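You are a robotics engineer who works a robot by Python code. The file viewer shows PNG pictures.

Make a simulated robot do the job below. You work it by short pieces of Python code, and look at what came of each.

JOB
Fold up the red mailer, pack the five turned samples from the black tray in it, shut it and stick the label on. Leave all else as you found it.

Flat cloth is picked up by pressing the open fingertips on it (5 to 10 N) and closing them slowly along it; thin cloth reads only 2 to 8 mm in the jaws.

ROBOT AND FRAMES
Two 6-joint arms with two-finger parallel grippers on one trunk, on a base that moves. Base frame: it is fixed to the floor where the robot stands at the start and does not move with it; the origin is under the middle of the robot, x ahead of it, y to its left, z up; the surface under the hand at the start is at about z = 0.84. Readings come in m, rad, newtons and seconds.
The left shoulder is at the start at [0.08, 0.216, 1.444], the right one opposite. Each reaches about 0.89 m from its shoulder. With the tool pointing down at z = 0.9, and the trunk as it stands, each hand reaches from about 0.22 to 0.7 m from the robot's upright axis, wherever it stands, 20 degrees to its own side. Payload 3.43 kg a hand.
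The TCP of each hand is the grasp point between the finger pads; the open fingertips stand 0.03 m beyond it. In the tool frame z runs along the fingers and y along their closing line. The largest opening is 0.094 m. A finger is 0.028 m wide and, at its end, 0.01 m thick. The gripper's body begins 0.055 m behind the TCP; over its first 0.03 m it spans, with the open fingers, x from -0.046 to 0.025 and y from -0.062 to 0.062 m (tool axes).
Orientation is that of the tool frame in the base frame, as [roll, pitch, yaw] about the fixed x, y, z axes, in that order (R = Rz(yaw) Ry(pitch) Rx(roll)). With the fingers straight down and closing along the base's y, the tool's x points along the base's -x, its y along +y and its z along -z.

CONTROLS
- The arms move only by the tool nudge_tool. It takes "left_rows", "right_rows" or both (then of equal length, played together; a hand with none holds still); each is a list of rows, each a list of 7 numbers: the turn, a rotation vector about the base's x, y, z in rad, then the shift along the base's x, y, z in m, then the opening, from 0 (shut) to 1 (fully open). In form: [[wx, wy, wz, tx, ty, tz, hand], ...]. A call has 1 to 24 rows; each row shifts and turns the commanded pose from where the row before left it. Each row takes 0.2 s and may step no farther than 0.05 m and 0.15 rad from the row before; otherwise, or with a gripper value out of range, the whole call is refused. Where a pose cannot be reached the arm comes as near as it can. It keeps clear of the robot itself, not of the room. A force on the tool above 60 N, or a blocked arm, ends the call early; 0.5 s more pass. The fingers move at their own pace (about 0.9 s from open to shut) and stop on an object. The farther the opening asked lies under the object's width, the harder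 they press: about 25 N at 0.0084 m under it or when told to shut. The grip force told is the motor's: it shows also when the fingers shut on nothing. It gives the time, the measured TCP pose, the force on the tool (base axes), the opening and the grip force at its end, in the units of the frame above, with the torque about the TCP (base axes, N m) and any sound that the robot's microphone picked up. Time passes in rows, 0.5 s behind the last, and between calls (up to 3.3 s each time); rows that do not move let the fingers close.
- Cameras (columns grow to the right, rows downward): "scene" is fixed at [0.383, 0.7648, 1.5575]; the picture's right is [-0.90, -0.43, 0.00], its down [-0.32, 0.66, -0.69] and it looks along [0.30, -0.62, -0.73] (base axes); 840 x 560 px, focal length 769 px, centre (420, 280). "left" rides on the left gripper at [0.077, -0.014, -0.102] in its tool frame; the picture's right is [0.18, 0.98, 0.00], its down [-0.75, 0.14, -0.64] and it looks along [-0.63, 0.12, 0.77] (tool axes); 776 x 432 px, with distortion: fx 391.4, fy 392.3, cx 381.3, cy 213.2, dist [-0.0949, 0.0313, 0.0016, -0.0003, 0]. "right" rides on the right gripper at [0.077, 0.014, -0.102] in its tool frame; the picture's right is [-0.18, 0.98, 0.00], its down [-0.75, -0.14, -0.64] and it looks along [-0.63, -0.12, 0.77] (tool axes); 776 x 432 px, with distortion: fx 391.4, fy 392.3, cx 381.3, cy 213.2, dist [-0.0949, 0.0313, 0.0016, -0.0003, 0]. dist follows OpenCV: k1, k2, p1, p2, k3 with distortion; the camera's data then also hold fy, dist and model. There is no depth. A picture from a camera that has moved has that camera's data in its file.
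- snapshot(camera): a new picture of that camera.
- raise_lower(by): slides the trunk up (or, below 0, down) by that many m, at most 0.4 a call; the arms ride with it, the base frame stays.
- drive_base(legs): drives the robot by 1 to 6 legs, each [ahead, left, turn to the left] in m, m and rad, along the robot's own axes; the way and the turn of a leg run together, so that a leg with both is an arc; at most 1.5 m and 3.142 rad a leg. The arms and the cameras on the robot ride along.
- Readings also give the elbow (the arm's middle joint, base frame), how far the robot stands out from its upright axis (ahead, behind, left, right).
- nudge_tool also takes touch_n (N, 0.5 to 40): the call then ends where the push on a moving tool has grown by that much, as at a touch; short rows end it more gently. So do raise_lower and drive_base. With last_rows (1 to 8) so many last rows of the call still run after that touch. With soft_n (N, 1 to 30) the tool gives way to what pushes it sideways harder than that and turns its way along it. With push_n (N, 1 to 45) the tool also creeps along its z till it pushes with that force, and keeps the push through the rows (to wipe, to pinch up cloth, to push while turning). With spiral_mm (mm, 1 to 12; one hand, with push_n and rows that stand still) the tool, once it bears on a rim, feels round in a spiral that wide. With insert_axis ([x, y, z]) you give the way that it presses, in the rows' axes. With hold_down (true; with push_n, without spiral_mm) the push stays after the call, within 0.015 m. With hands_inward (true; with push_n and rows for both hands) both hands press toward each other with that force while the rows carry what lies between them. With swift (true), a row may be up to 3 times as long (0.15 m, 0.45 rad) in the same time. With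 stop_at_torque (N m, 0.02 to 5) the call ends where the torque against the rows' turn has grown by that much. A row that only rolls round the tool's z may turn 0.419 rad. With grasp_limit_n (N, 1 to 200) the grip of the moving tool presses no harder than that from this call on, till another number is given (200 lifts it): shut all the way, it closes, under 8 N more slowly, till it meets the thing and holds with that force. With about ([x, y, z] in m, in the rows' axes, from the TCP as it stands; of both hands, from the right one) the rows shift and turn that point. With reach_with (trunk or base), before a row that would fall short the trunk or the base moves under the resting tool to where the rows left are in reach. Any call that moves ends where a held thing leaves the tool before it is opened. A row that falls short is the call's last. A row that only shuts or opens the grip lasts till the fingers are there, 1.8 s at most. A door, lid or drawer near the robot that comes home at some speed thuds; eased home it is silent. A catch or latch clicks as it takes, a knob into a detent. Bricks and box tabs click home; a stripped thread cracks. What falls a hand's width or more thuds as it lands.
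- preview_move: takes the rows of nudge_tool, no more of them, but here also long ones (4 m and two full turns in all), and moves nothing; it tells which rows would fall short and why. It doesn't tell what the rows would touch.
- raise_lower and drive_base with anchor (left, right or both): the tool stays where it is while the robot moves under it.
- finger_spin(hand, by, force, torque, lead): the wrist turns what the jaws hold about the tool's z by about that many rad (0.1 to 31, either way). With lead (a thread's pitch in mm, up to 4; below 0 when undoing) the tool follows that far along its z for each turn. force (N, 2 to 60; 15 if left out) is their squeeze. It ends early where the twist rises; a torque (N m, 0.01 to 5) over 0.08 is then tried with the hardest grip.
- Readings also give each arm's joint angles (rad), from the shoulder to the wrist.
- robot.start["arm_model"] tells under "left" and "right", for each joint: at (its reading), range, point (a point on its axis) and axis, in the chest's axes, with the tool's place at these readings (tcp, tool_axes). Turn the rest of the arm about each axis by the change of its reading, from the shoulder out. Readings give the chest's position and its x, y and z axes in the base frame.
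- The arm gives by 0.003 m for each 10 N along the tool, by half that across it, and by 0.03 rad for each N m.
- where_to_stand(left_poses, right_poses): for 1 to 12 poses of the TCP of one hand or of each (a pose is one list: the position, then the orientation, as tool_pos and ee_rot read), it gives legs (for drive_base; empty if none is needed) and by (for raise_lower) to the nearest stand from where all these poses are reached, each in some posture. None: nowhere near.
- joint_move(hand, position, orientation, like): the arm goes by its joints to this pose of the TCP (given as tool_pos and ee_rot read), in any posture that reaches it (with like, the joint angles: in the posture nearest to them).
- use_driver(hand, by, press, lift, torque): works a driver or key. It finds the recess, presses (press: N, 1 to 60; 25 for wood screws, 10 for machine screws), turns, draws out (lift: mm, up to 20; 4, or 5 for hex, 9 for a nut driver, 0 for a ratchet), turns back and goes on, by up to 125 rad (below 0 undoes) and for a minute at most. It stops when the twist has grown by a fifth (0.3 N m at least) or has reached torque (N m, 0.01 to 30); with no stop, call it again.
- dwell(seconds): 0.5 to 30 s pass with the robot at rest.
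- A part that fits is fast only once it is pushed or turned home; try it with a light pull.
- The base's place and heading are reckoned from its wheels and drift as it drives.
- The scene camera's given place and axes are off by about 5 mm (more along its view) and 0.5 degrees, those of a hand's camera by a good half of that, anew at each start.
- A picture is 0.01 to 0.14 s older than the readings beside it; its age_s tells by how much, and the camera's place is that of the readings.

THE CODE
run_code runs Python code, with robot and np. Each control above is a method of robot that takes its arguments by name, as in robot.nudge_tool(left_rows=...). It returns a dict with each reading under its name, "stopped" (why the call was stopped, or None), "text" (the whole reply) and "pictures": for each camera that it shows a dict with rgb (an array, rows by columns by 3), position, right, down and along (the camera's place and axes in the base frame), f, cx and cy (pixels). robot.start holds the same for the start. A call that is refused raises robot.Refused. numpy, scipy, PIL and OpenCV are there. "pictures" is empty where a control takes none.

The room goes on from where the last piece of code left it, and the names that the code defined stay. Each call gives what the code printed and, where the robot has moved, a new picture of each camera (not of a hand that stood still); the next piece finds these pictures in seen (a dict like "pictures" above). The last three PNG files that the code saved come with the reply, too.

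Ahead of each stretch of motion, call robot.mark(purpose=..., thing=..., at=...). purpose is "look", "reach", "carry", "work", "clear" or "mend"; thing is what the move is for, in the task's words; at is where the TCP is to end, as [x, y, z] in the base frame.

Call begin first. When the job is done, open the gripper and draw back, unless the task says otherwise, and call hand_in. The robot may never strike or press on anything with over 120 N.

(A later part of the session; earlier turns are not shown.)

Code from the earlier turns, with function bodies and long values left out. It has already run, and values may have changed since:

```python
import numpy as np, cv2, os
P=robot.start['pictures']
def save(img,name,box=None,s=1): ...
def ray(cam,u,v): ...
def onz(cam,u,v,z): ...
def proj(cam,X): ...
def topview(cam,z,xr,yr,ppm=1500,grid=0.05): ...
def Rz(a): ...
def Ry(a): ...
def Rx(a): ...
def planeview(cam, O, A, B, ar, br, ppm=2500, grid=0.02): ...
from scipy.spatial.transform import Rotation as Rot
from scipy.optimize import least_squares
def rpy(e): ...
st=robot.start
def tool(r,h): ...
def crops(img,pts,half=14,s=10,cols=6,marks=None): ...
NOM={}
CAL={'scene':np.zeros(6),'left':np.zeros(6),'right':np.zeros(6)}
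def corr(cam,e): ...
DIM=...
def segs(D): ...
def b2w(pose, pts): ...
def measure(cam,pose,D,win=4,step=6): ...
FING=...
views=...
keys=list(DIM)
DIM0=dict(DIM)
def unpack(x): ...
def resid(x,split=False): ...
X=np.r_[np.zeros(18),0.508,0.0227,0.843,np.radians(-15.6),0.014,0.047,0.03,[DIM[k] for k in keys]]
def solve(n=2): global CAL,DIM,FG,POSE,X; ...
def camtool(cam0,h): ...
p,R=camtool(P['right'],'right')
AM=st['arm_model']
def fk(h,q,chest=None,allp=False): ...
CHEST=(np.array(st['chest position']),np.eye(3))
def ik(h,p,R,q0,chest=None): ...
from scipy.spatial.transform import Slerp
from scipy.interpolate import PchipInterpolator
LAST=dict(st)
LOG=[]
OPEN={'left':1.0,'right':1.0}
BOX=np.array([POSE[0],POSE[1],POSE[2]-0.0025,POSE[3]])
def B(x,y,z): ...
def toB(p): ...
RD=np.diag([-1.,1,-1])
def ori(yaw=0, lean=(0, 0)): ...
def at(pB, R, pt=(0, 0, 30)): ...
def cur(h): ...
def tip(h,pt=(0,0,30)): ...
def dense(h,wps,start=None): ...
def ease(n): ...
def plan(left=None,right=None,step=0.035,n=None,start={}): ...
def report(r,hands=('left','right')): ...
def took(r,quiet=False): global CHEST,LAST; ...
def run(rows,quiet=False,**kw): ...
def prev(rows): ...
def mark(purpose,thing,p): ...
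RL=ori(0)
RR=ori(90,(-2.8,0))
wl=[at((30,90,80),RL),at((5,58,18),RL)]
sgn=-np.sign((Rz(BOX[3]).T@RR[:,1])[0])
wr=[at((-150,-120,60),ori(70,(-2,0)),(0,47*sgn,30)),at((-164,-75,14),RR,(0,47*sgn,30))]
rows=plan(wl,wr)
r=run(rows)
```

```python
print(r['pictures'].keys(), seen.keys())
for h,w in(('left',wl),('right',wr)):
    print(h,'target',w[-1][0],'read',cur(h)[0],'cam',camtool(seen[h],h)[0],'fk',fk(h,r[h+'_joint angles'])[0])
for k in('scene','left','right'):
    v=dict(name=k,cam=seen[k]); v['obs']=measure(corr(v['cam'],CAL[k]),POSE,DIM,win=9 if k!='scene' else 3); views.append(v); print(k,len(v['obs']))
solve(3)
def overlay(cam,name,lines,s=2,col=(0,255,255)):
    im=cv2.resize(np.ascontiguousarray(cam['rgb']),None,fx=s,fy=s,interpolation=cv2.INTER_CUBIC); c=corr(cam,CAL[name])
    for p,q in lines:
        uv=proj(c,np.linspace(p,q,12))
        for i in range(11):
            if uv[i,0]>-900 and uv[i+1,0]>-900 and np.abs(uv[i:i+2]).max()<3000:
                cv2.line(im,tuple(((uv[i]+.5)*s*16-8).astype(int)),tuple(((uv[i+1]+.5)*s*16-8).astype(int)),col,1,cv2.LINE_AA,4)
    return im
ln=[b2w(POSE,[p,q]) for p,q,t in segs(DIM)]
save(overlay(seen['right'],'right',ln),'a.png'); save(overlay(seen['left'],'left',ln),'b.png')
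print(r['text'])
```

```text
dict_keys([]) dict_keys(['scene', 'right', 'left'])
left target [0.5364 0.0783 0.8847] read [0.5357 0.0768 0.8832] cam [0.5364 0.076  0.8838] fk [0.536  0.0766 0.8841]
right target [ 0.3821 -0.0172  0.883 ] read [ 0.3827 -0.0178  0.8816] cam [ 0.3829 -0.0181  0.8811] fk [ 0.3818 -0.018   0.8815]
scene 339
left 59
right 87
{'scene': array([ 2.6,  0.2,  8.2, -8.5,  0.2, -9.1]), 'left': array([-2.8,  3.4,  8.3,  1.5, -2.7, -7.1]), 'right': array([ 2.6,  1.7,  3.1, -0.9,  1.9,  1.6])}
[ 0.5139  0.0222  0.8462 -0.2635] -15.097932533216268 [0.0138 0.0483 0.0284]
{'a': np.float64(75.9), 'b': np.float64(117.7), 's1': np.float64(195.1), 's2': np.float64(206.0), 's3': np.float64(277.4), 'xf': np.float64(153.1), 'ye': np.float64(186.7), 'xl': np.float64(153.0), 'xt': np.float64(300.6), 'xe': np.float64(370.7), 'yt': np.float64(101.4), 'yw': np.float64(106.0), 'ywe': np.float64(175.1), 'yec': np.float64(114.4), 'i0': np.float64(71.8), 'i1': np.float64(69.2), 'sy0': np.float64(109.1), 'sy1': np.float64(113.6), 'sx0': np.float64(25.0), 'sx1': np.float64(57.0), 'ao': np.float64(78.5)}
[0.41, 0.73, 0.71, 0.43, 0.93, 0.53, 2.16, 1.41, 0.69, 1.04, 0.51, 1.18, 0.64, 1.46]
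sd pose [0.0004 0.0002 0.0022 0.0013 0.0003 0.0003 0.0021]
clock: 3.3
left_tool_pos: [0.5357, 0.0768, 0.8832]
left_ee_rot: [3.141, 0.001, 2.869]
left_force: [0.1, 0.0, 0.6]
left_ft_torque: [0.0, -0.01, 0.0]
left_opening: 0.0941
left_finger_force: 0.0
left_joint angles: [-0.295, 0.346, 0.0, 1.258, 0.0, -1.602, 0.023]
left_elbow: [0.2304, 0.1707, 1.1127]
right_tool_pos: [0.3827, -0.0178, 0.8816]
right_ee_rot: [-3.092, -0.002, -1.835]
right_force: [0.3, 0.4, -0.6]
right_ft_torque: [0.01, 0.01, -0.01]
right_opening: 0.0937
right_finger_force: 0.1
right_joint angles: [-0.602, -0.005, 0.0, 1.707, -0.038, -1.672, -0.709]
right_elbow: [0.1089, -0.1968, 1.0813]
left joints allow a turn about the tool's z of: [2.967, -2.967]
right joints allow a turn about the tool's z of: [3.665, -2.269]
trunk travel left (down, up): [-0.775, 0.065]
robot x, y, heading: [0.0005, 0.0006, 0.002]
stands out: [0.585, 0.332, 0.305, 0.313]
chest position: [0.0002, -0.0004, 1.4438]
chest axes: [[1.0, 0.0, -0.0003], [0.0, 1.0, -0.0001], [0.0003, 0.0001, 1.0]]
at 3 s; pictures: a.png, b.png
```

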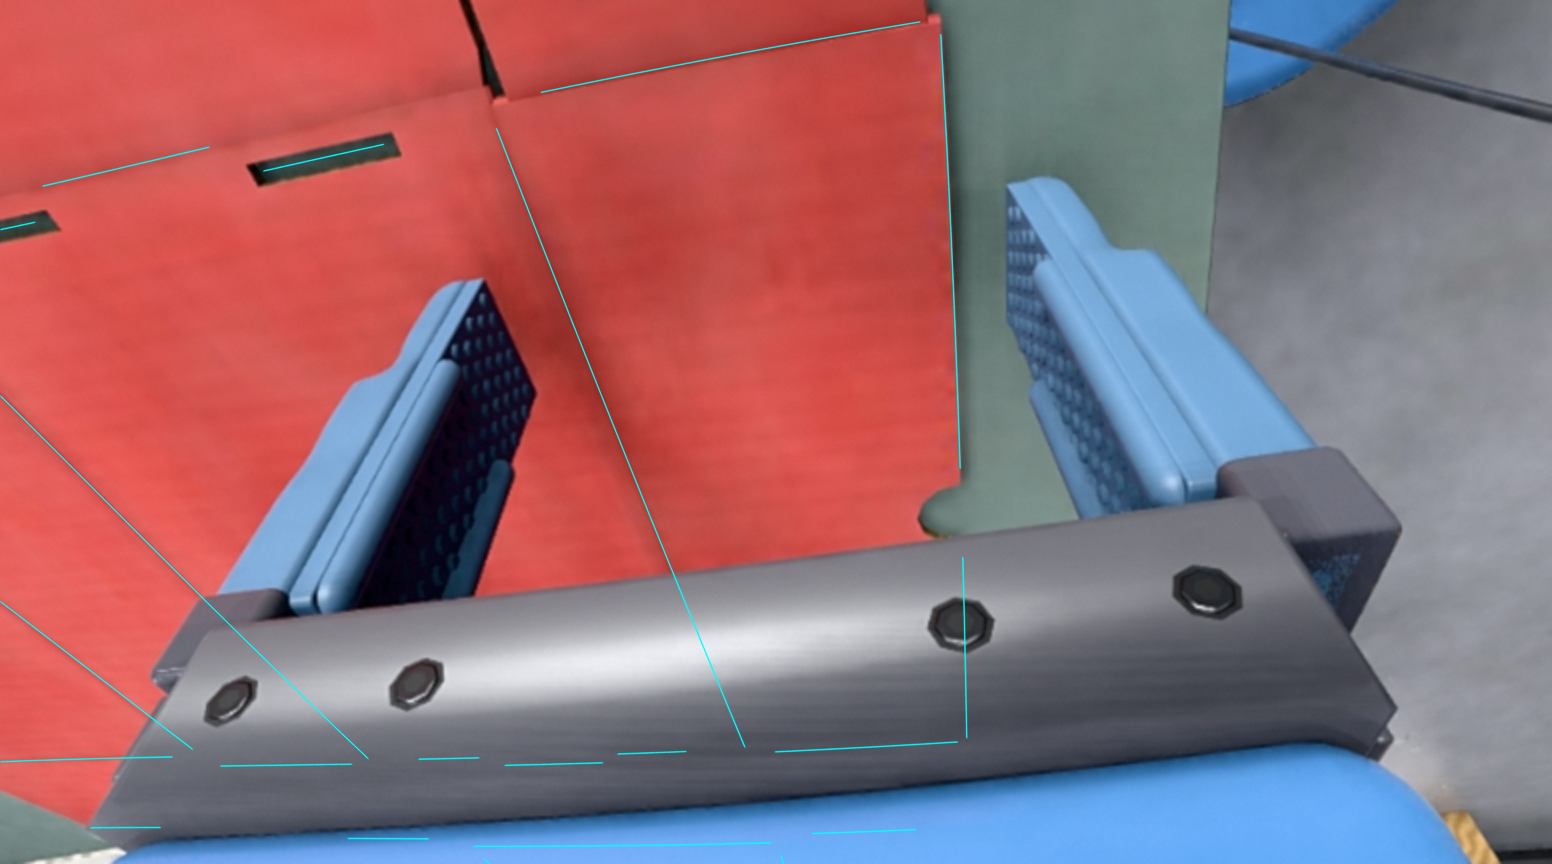

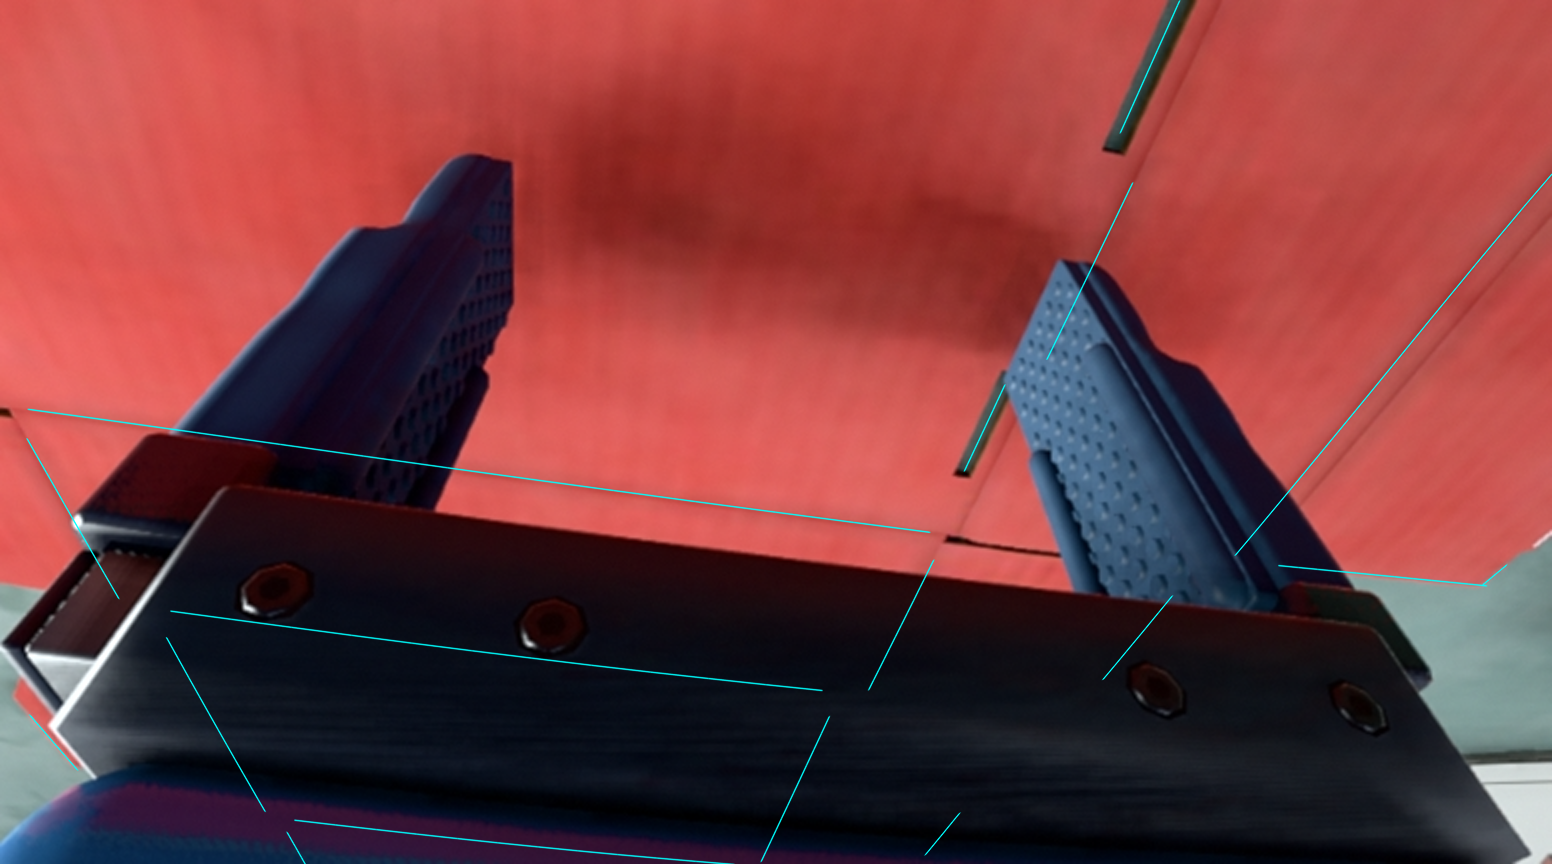

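```python
def cur(h):
    p,R=tool(LAST,h); p2,R2=fk(h,LAST[h+'_joint angles'])
    if np.linalg.norm(p-p2)<0.004:
        return (p+p2)/2, Rot.from_rotvec(0.6*Rot.from_matrix(R2@R.T).as_rotvec()).as_matrix()@R
    return p,R
def still(h,n,o=None): return {h+'_rows':[[0,0,0,0,0,0,OPEN[h] if o is None else o]]*n}
def lin(h,dB,n,o=None,wB=(0,0,0)):
    d=Rz(BOX[3])@np.array(dB,float)/1000/n; w=Rz(BOX[3])@np.radians(np.array(wB,float))/n
    return {h+'_rows':[[*map(float,w),*map(float,d),OPEN[h] if o is None else o]]*n}
mark('work','red mailer: hold the floor panel down',at((5,57,2),RL)[0])
r=run(still('left',7),push_n=20,hold_down=True)
mark('reach','red mailer: front wall edge',at((-163,-75,0),RR,(0,47,30))[0])
r=run(lin('right',(1.5,0,-16),8),touch_n=2.5)
print(tip('right',(0,47,30)),tip('right',(0,57,30)),tip('right',(0,-47,30)))
```

```text
stopped: None | clock 4.8
left tipB [ 5.3 57.4  6.5] zB [ 0.004  0.    -1.   ] yB [0.002 1.    0.   ] F_B [-2.9  3.9 20.2] T_B [0.02 0.23 0.  ] open 0.094 grip 0.1
right tipB [-118.3  -75.    14.8] zB [ 0.052  0.    -0.999] yB [-0.999 -0.003 -0.052] F_B [-0.7  0.8  0.5] T_B [-0.02 -0.05 -0.01] open 0.0937 grip 0.1
  > left_mean force: [-1.16, 2.2, 12.13]
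  > left_still pressing with: 20
  > right_mean force: [-0.06, 0.33, 0.08]
  > left joints allow a turn about the tool's z of: [2.967, -2.967]
stopped: stopped in row 8 (right hand): the force on the tool changed by as much as was asked; the commanded pose now lies on the row's line, as far along as the tool got | clock 6.9
left tipB [ 5.  57.4  6.3] zB [ 0.004  0.    -1.   ] yB [0.002 1.    0.   ] F_B [-2.5  3.6 20.3] T_B [-0.01  0.18  0.  ] open 0.094 grip 0.0
right tipB [-117.6  -75.7    6. ] zB [ 0.051  0.    -0.999] yB [-0.999 -0.001 -0.051] F_B [-0.3  0.7  0.6] T_B [-0.02  0.06 -0.04] open 0.0936 grip 0.1
  > left_still pressing with: 20
  > right joints allow a turn about the tool's z of: [3.665, -2.269]
  > stopped in row 8 (right hand): the force on the tool changed by as much as was asked; the commanded pose now lies on the row's line, as far along as the tool got
[-164.5477  -75.7355    3.546 ] [-174.5346  -75.7441    3.0331] [-70.6715 -75.6541   8.3665]
at 7 s; pictures: scene, right, left
```

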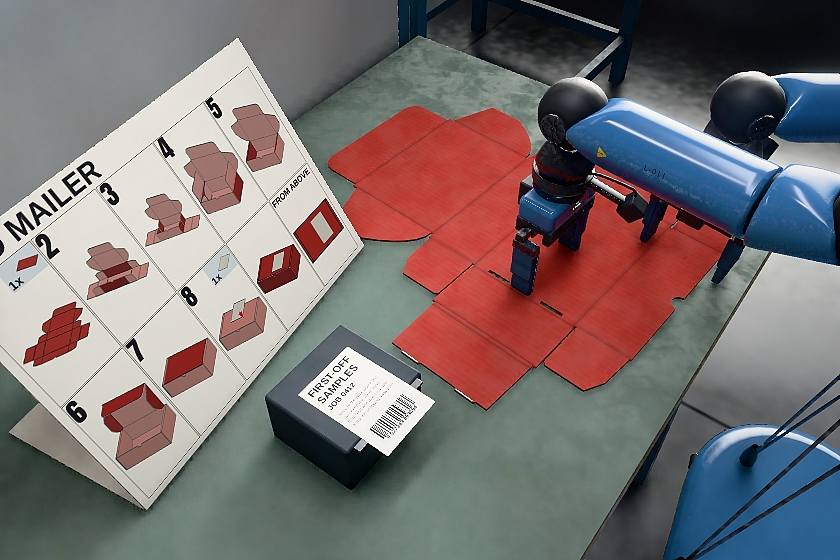

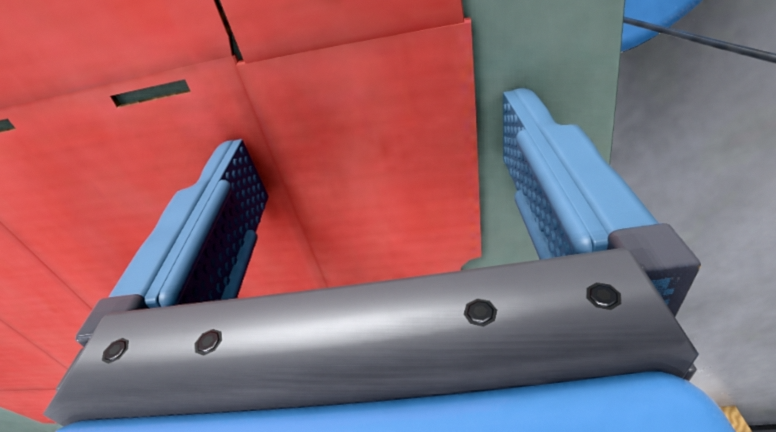

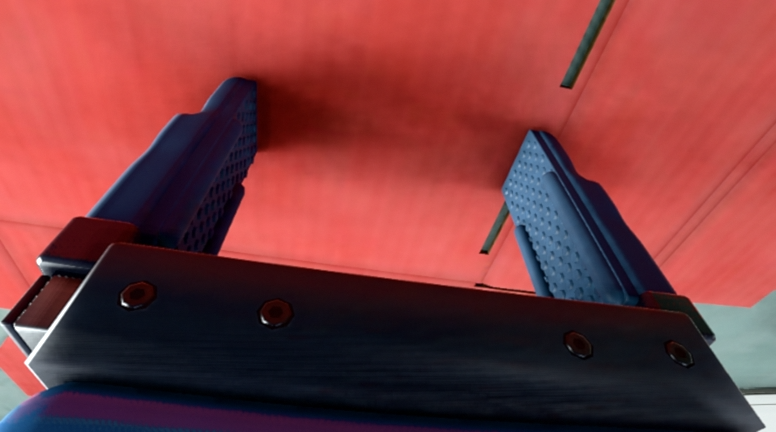

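```python
for k in('left','right'):
    v=dict(name=k,cam=seen[k]); v['obs']=measure(corr(v['cam'],CAL[k]),POSE,DIM,win=7); views.append(v); print(k,len(v['obs']))
hv=[i for i,v in enumerate(views) if v['name']!='scene']
NB=25+len(keys)
def resid(x,split=False):
    C,pose,fg,D=unpack(x); S=segs(D); r=[]; E=x[NB:].reshape(-1,6)
    for i,v in enumerate(views):
        cam=corr(v['cam'],C[v['name']]+(E[hv.index(i)] if i in hv else 0))
        pts=np.array([S[k][0]+(S[k][1]-S[k][0])*f for k,f,_,_ in v['obs']])
        uv=proj(cam,b2w(pose,pts))
        r.append(((uv-np.array([o[2] for o in v['obs']]))*np.array([o[3] for o in v['obs']])).sum(1)/1.0)
    for h in('left','right'):
        p,R=camtool(P[h],h)
        pts=np.array([[xx*fg[0],yy*fg[1],fg[2]] for yy in(-1,1) for xx in (1,-1)])@R.T+p
        r.append((proj(corr(P[h],C[h]),pts)-FING[h]).ravel()/0.8)
    r.append(C['scene']/np.array([.005,.005,.01,.009,.009,.009]))
    for h in('left','right'): r.append(C[h]/np.array([.003,.003,.006,.005,.005,.005]))
    r.append((fg-np.array([0.014,0.047,0.03]))/np.array([.0007,.0007,.002]))
    r.append([(pose[2]-0.843)/0.0003]); r.append([(D[k]-DIM0[k])/5 for k in keys])
    r.append((E/np.array([.0006]*3+[.002]*3)).ravel())
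    return r if split else np.concatenate(r)
X=np.r_[X[:NB],np.zeros(6*len(hv))]
def solve(n=2):
    global X,CAL,POSE,FG,DIM
    for it in range(n):
        s=least_squares(resid,X,loss='soft_l1',x_scale=np.r_[np.full(25,.001),np.ones(len(keys)),np.full(len(X)-NB,.001)],max_nfev=40); X=s.x
        CAL,POSE,FG,DIM=unpack(X); E=X[NB:].reshape(-1,6)
        if it<n-1:
            for i,v in enumerate(views): v['obs']=measure(corr(v['cam'],CAL[v['name']]+(E[hv.index(i)] if i in hv else 0)),POSE,DIM,win=3)
    print({k:(v*1000).round(1) for k,v in CAL.items()}); print(POSE,np.degrees(POSE[3]),FG); print({k:round(float(v),1) for k,v in DIM.items()})
    print([round(float(np.sqrt(np.mean(np.square(q)))),2) for q in resid(X,True)]); print((E*1000).round(1))
solve(3)
BOX=np.array([POSE[0],POSE[1],0.840,POSE[3]])
print(tip('right',(0,47,30)),tip('left'))
save(planeview(corr(seen['scene'],CAL['scene']),B(0,0,3),Rz(BOX[3])[:,0],Rz(BOX[3])[:,1],(-0.22,0.42),(-0.32,0.32),2400),'a.png')
```

```text
left 36
right 66
{'scene': array([  3.2,  -2.2,  -0. , -12. ,  -3.5,  -3.5]), 'left': array([-3.3,  2.6, 10.8, -3.4, -2.5, -1.8]), 'right': array([ 2.9,  1.5,  4. ,  2.9, -0.9,  2.7])}
[ 0.5151  0.0222  0.843  -0.2682] -15.363870006492228 [0.0136 0.0479 0.0287]
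{'a': 76.7, 'b': 118.0, 's1': 196.1, 's2': 206.0, 's3': 279.1, 'xf': 154.9, 'ye': 187.3, 'xl': 154.7, 'xt': 304.2, 'xe': 375.3, 'yt': 102.2, 'yw': 106.5, 'ywe': 174.8, 'yec': 114.7, 'i0': 73.5, 'i1': 70.6, 'sy0': 109.7, 'sy1': 114.2, 'sx0': 25.0, 'sx1': 57.0, 'ao': 78.5}
[0.36, 0.29, 0.48, 0.37, 0.2, 0.33, 0.24, 0.24, 0.65, 0.55, 0.67, 1.0, 0.61, 0.89, 0.11, 0.59, 0.74]
[[-0.4  0.4  0.5 -1.8 -4.4  0.3]
 [-0.4  0.6 -0.2 -1.3 -2.7 -0.7]
 [ 0.5 -0.7  0.2  1.4  0.6 -0.5]
 [ 0.8 -0.1  0.2  0.6  1.   1. ]
 [ 0.1 -0.3 -0.5  0.7  1.7 -0.1]
 [-0.6  0.2 -0.2  0.1  0.  -0.6]]
[-163.8329  -73.9762    0.2498] [ 5.6805 59.1837  3.0223]
at 7 s; pictures: a.png
```

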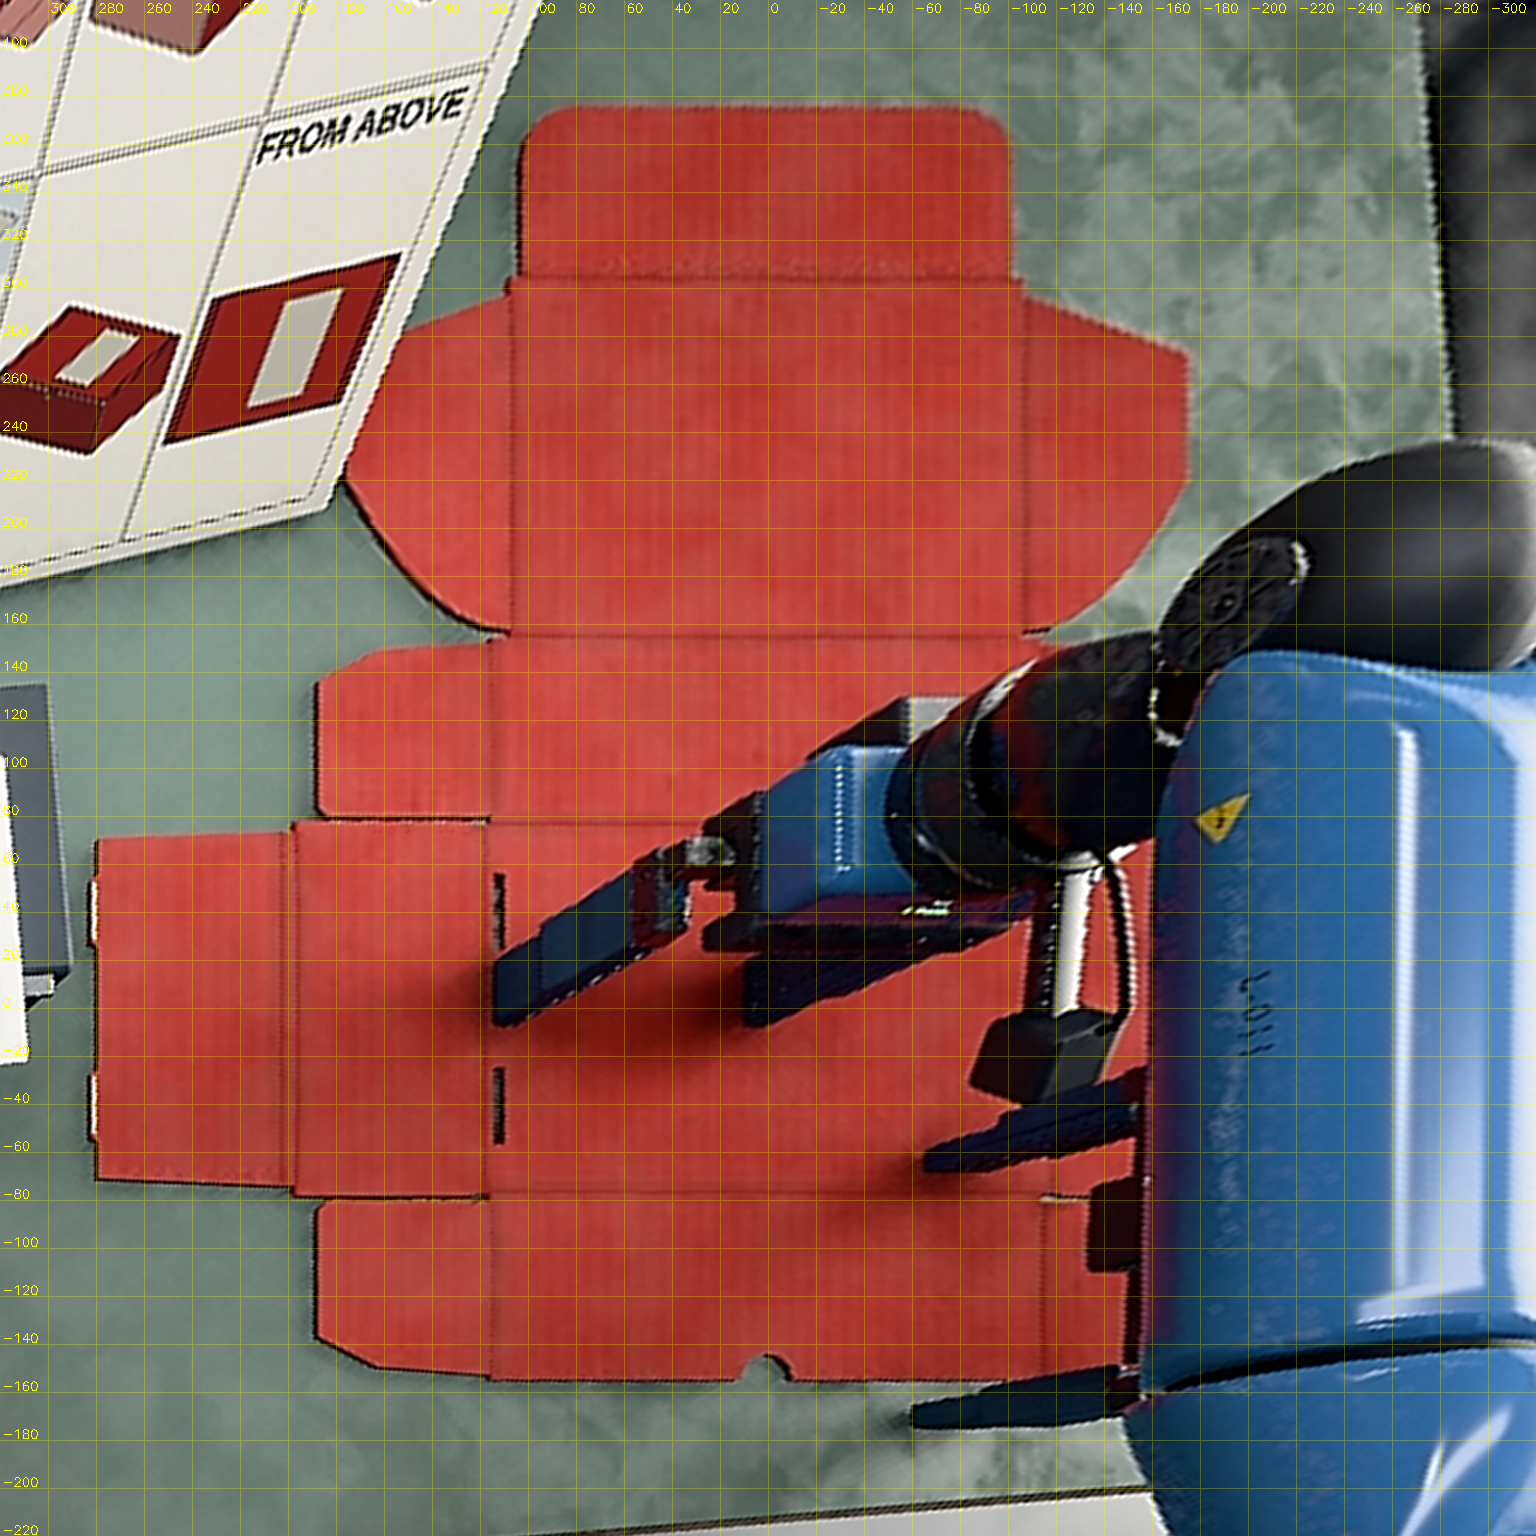

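```python
XB=lambda: Rz(BOX[3])[:,0]; YB=lambda: Rz(BOX[3])[:,1]
mark('work','red mailer: front wall',at((-155,-74,0.3),RR,(0,47,30))[0])
try:
    r=run(still('right',6),push_n=5,insert_axis=[float(x) for x in XB()])
except robot.Refused as e: print('refused',e)
print(tip('right',(0,47,30)))
```

```text
stopped: None | clock 8.4
left tipB [ 5.7 59.2  3. ] zB [ 0.004  0.    -1.   ] yB [0.002 1.    0.   ] F_B [-3.   2.3 19.6] T_B [-0.01  0.24  0.02] open 0.094 grip 0.1
right tipB [-110.6  -74.2    3.3] zB [ 0.052  0.    -0.999] yB [-0.999 -0.002 -0.052] F_B [ 0.9  0.2 -1. ] T_B [ 0.03 -0.02  0.03] open 0.0937 grip 0.0
  > left_mean force: [-2.21, 3.92, 19.81]
  > left_still pressing with: 20
  > right_mean force: [-0.17, -0.24, 0.58]
  > right joints allow a turn about the tool's z of: [3.665, -2.269]
[-157.5523  -74.315     0.8664]
at 8 s; pictures: scene, right
```

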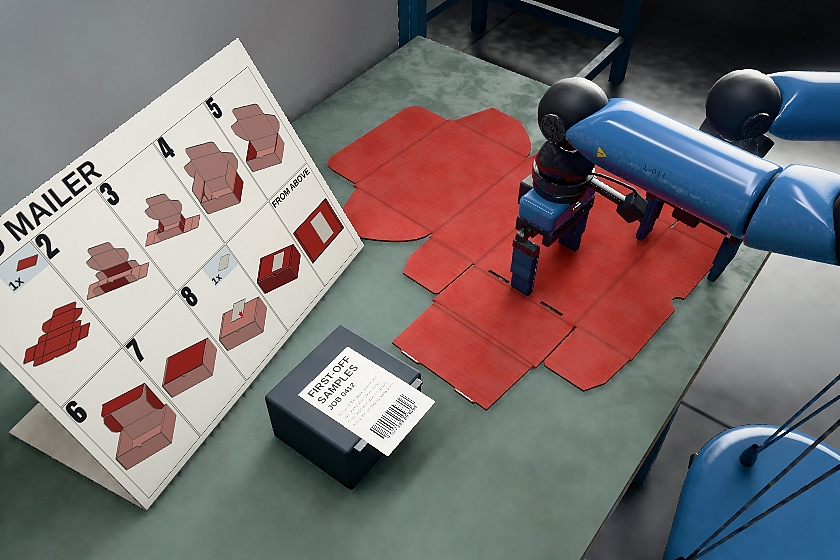

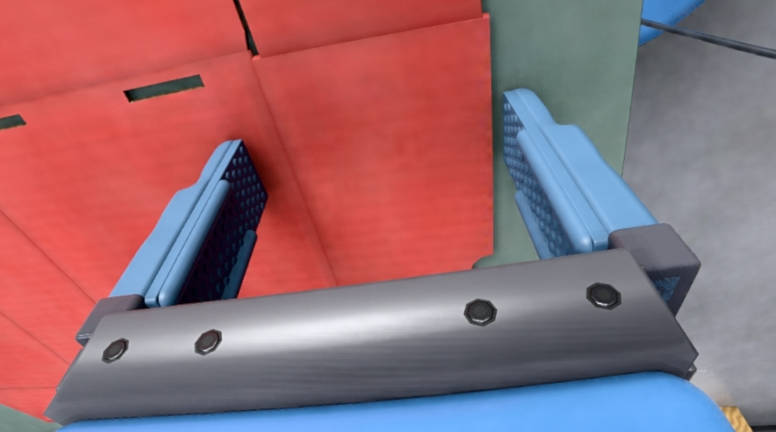

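```python
def rowsB(h,ptsB,o=None,ws=None):
    out=[]
    for i in range(len(ptsB)-1):
        d=Rz(BOX[3])@(np.array(ptsB[i+1],float)-np.array(ptsB[i],float))/1000
        w=np.zeros(3) if ws is None else Rz(BOX[3])@np.radians(np.array(ws[i+1],float)-np.array(ws[i],float))
        out.append([*map(float,w),*map(float,d),float(OPEN[h] if o is None else (o[i+1] if hasattr(o,'__len__') else o))])
    return {h+'_rows':out}
al=np.radians(np.r_[np.zeros(8),1,2.5,4.5,7,10,13,16.5,20,23.5,27,30.5,34,37.5,41,43.5,45])
pts=[(-76.7-78.2*np.cos(a)+1.2*np.sin(a),-74,2+78.2*np.sin(a)-1.2*np.cos(a)) for a in al]
mark('work','red mailer: front wall',at(pts[-1],RR,(0,47,30))[0])
r=run(rowsB('right',pts),push_n=5,insert_axis=[float(x) for x in XB()])
print(tip('right',(0,47,30)),pts[-1])
```

```text
stopped: None | clock 13.3
left tipB [ 7.1 58.9  3. ] zB [ 0.005  0.001 -1.   ] yB [-0.002  1.     0.001] F_B [-2.7  1.9 19.5] T_B [-0.02  0.19  0.09] open 0.094 grip 0.0
right tipB [-66.8 -75.   58.9] zB [ 0.051 -0.    -0.999] yB [-0.999 -0.001 -0.051] F_B [ 0.1 -0.9  0.1] T_B [ 0.01 -0.01  0.  ] open 0.0937 grip 0.0
  > left_still pressing with: 20
  > right joints allow a turn about the tool's z of: [3.665, -2.094]
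[-113.709   -75.0805   56.4803] (np.float64(-131.14722215136416), -74, np.float64(56.44722215136416))
at 13 s; pictures: scene, right
```

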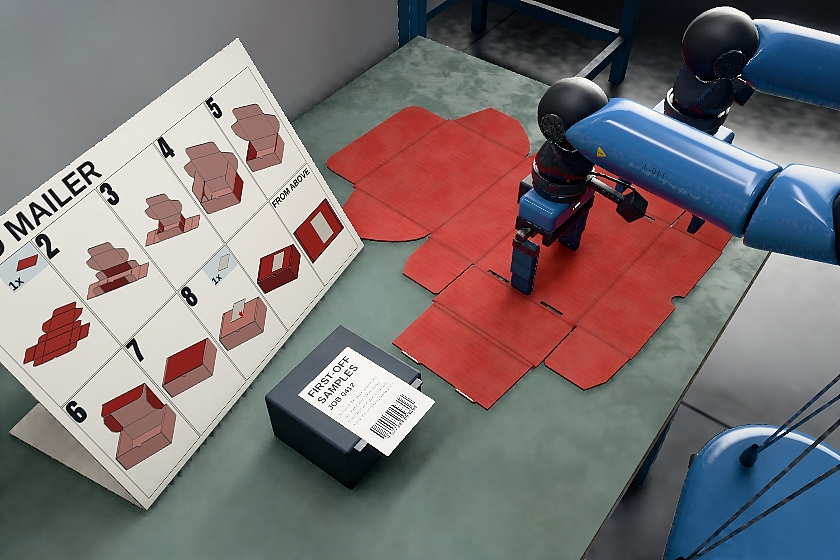

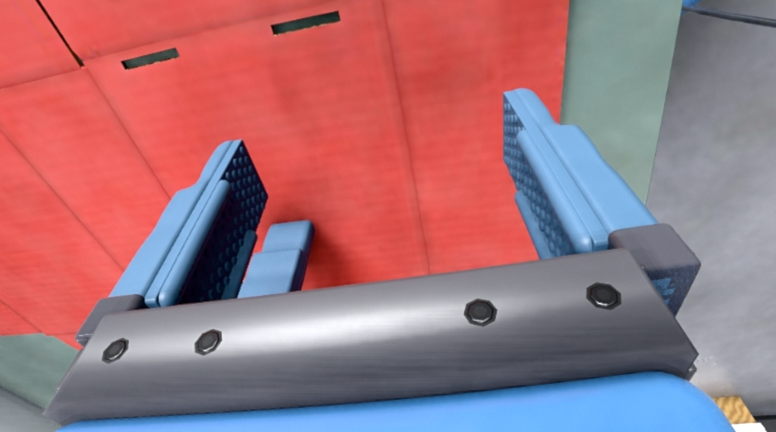

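```python
PT=(0,47,30)
RR=ori(90,(-2.5,0))
mark('mend','red mailer: front wall edge',at((-155,-74,0.3),RR,PT)[0])
r=run(plan(right=[at((-150,-74,25),RR,PT),at((-159.5,-74,3),RR,PT)]),quiet=True)
r=run(lin('right',(0,0,-5),5),touch_n=2,quiet=True); print(r['stopped']); print(tip('right',PT))
def fB(r,h,k='_mean force'): return (Rz(BOX[3]).T@np.array(r.get(h+k,r[h+'_force']))).round(2)
def step(h,dB,pt,n=1,m=2,**kw):
    rows=lin(h,dB,n); rows[h+'_rows']=rows[h+'_rows']+still(h,m)[h+'_rows']
    r=run(rows,quiet=True,**kw); print(dB,'->',tip(h,pt).round(2),'F',fB(r,h),fB(r,h,'_force'),'other',fB(r,'left' if h=='right' else 'right'),r['stopped']); return r
r=step('right',(4.5,0,-0.3),PT,2)
for i in range(5):
    if fB(r,'right')[0]<-7: break
    r=step('right',(1.2,0,0),PT)
```

```text
stopped in row 4 (right hand): the force on the tool changed by as much as was asked; the commanded pose now lies on the row's line, as far along as the tool got
[-157.5315  -72.9832    0.3272]
(4.5, 0, -0.3) -> [-155.4   -71.7     0.47] F [-0.85  0.    1.07] [-0.9  1.   1.2] other [-1.55  2.22 19.25] None
(1.2, 0, 0) -> [-153.16  -72.8     1.06] F [-1.64  1.04  1.48] [-1.92  1.34  1.3 ] other [-1.15  2.06 19.07] None
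(1.2, 0, 0) -> [-153.04  -73.12    0.76] F [-3.96  1.87  1.5 ] [-4.02  1.8   0.  ] other [-0.51  1.15 18.89] None
(1.2, 0, 0) -> [-152.44  -74.54    0.85] F [-4.85  0.7   0.4 ] [-5.11  0.46 -0.6 ] other [ 0.25  0.77 17.94] None
(1.2, 0, 0) -> [-151.94  -74.1     1.19] F [-4.92  1.12  1.22] [-5.59  1.47  0.3 ] other [-0.84  0.88 20.64] None
(1.2, 0, 0) -> [-150.87  -74.7     0.9 ] F [-6.61 -0.67 -0.19] [-6.2  -0.46 -0.1 ] other [ 0.16  0.72 20.19] None
at 21 s; pictures: scene, right
```

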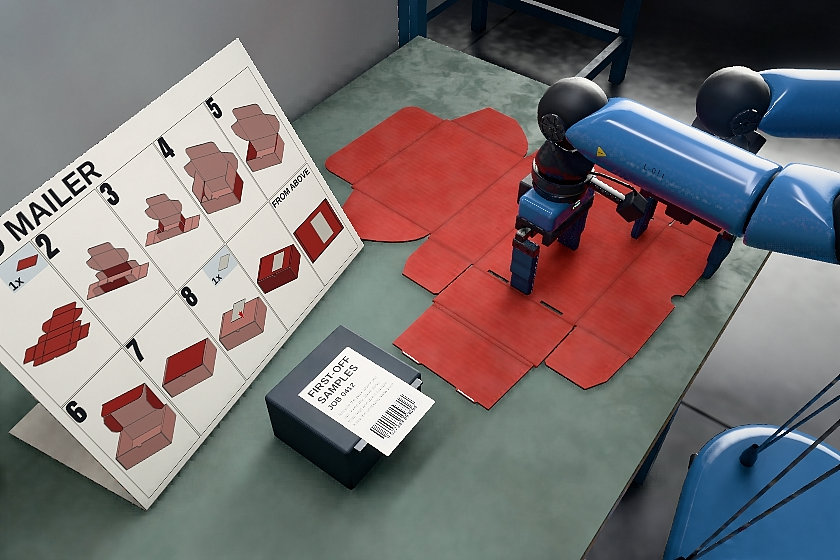

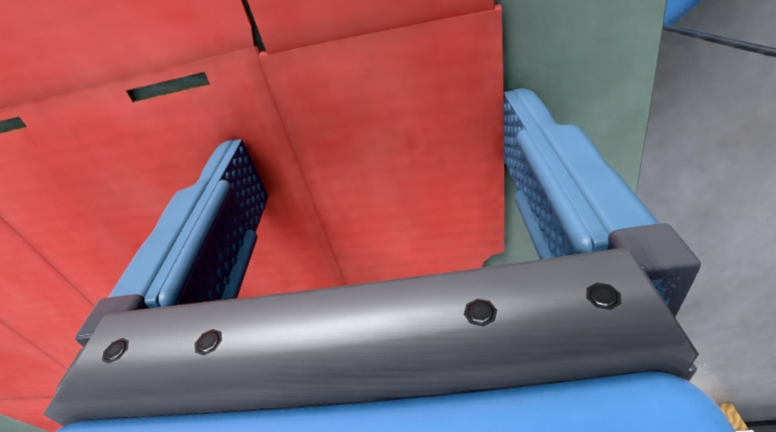

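```python
def snap(n):
    r=robot.snapshot(camera=n); return r['pictures'][n]
ims=[seen['right']['rgb']]
mark('work','red mailer: front wall',at((-151,-74,5),RR,PT)[0])
for i in range(3):
    r=step('right',(0.3,0,1.2),PT); ims.append(snap('right')['rgb'])
    if fB(r,'right')[0]>-2: break
save(np.hstack([i[0:280,400:600] for i in ims]),'a.png',s=2.2)
```

```text
(0.3, 0, 1.2) -> [-149.99  -74.71    1.24] F [-6.29 -0.51 -0.39] [-6.18 -1.28  0.5 ] other [ 0.64  0.9  20.1 ] None
(0.3, 0, 1.2) -> [-150.14  -74.7     1.64] F [-6.97 -0.62 -0.6 ] [-6.37 -0.61 -0.2 ] other [ 0.85  1.12 20.06] None
(0.3, 0, 1.2) -> [-149.13  -74.9     3.45] F [-7.06 -0.61 -1.09] [-7.26 -0.75 -0.8 ] other [ 0.81  1.   20.67] None
at 23 s; pictures: scene, a.png
```

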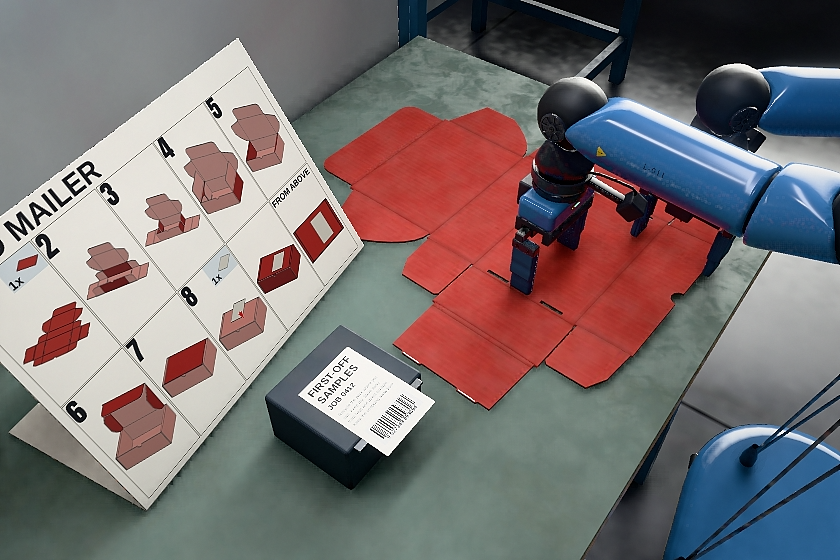

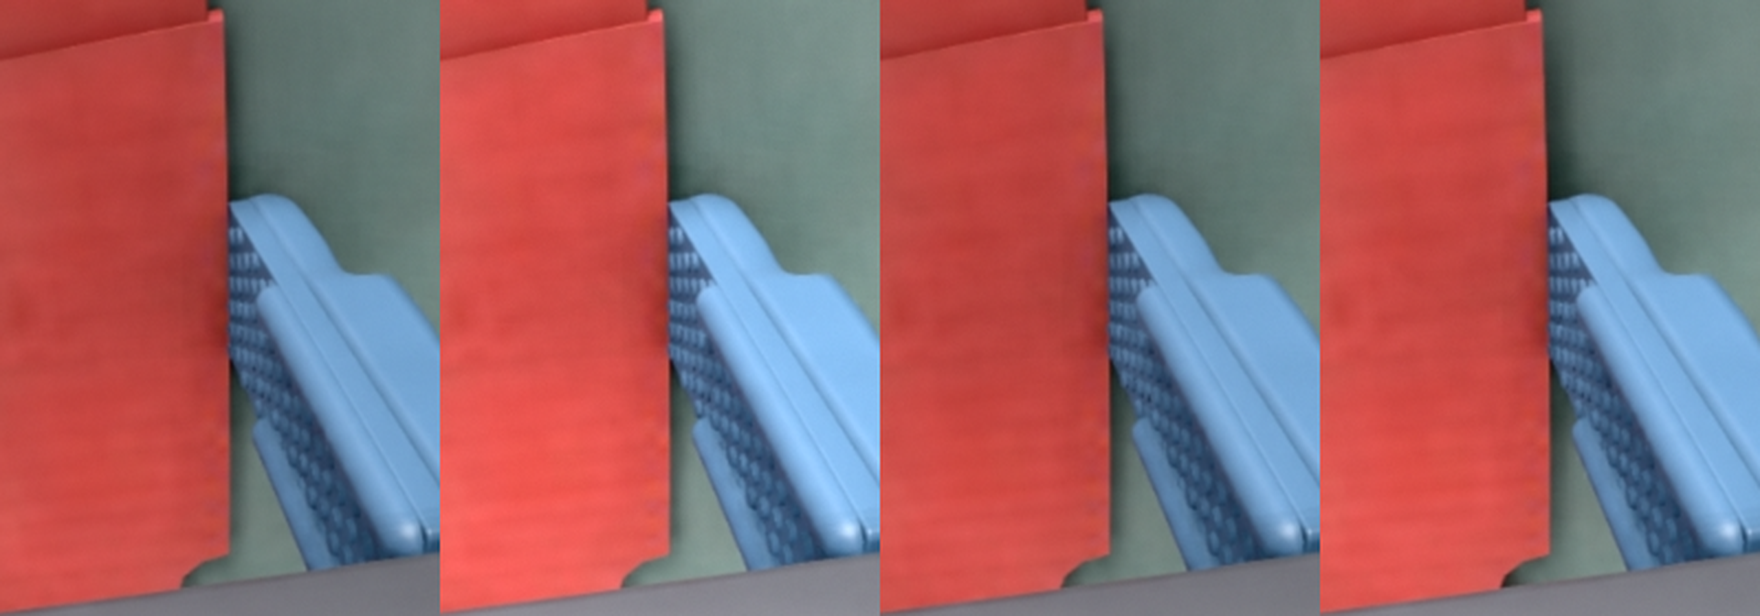

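```python
def arc_front(degs,L=78.2,e=1.2): return [(-L*np.cos(a)+e*np.sin(a),0,2+L*np.sin(a)-e*np.cos(a)) for a in np.radians(degs)]
mark('work','red mailer: front wall',at((-126,-74,56),RR,PT)[0])
rows=rowsB('right',arc_front([2,4,7,10.5,14,17,19,19,19]))
r=run(rows,quiet=True); print(tip('right',PT),fB(r,'right'),r['stopped'])
if fB(r,'right')[0]<-3:
    r=run(rowsB('right',arc_front([19,21,25,30,35,40,43,45,45,45])),quiet=True); print(tip('right',PT),fB(r,'right'),r['stopped'])
```

```text
[-144.2127  -76.0937   24.3205] [-7.16 -2.53 -2.1 ] None
[-125.2732  -73.004    55.5358] [-5.77 -1.6   0.68] None
at 27 s; pictures: scene, right
```

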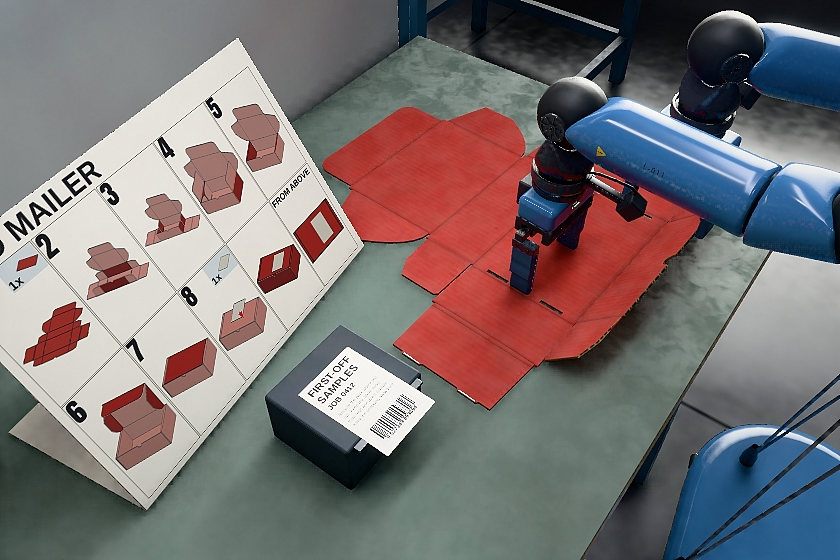

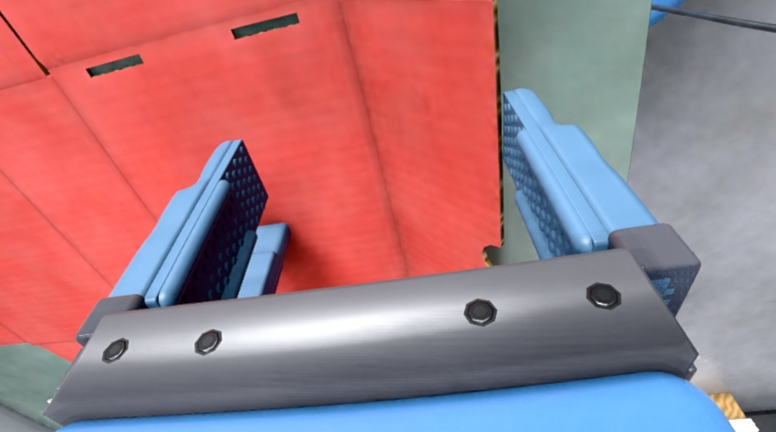

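```python
t0=tip('right',PT)
pts=[(-121,0,55.5),(-129,0,55),(-137,0,52),(-144,0,44),(-149,0,35),(-151.5,0,28),(-152,0,26)]
mark('work','red mailer: front wall',at((-152,-74,26),RR,PT)[0])
r=run(rowsB('right',pts)); print(tip('right',PT))
```

```text
stopped: None | clock 29.2
left tipB [ 8.1 59.2  3.4] zB [ 0.007  0.001 -1.   ] yB [-0.01   1.     0.001] F_B [ 0.5  0.2 20. ] T_B [0.01 0.21 0.34] open 0.0935 grip 0.1
right tipB [-105.6  -72.6   31. ] zB [ 0.042  0.001 -0.999] yB [-0.999  0.002 -0.042] F_B [-0.  -0.2 -0.8] T_B [-0.03  0.02  0.  ] open 0.0937 grip 0.1
  > left_still pressing with: 20
  > right joints allow a turn about the tool's z of: [3.665, -2.269]
[-152.5369  -72.5068   29.0702]
at 29 s; pictures: scene, right
```

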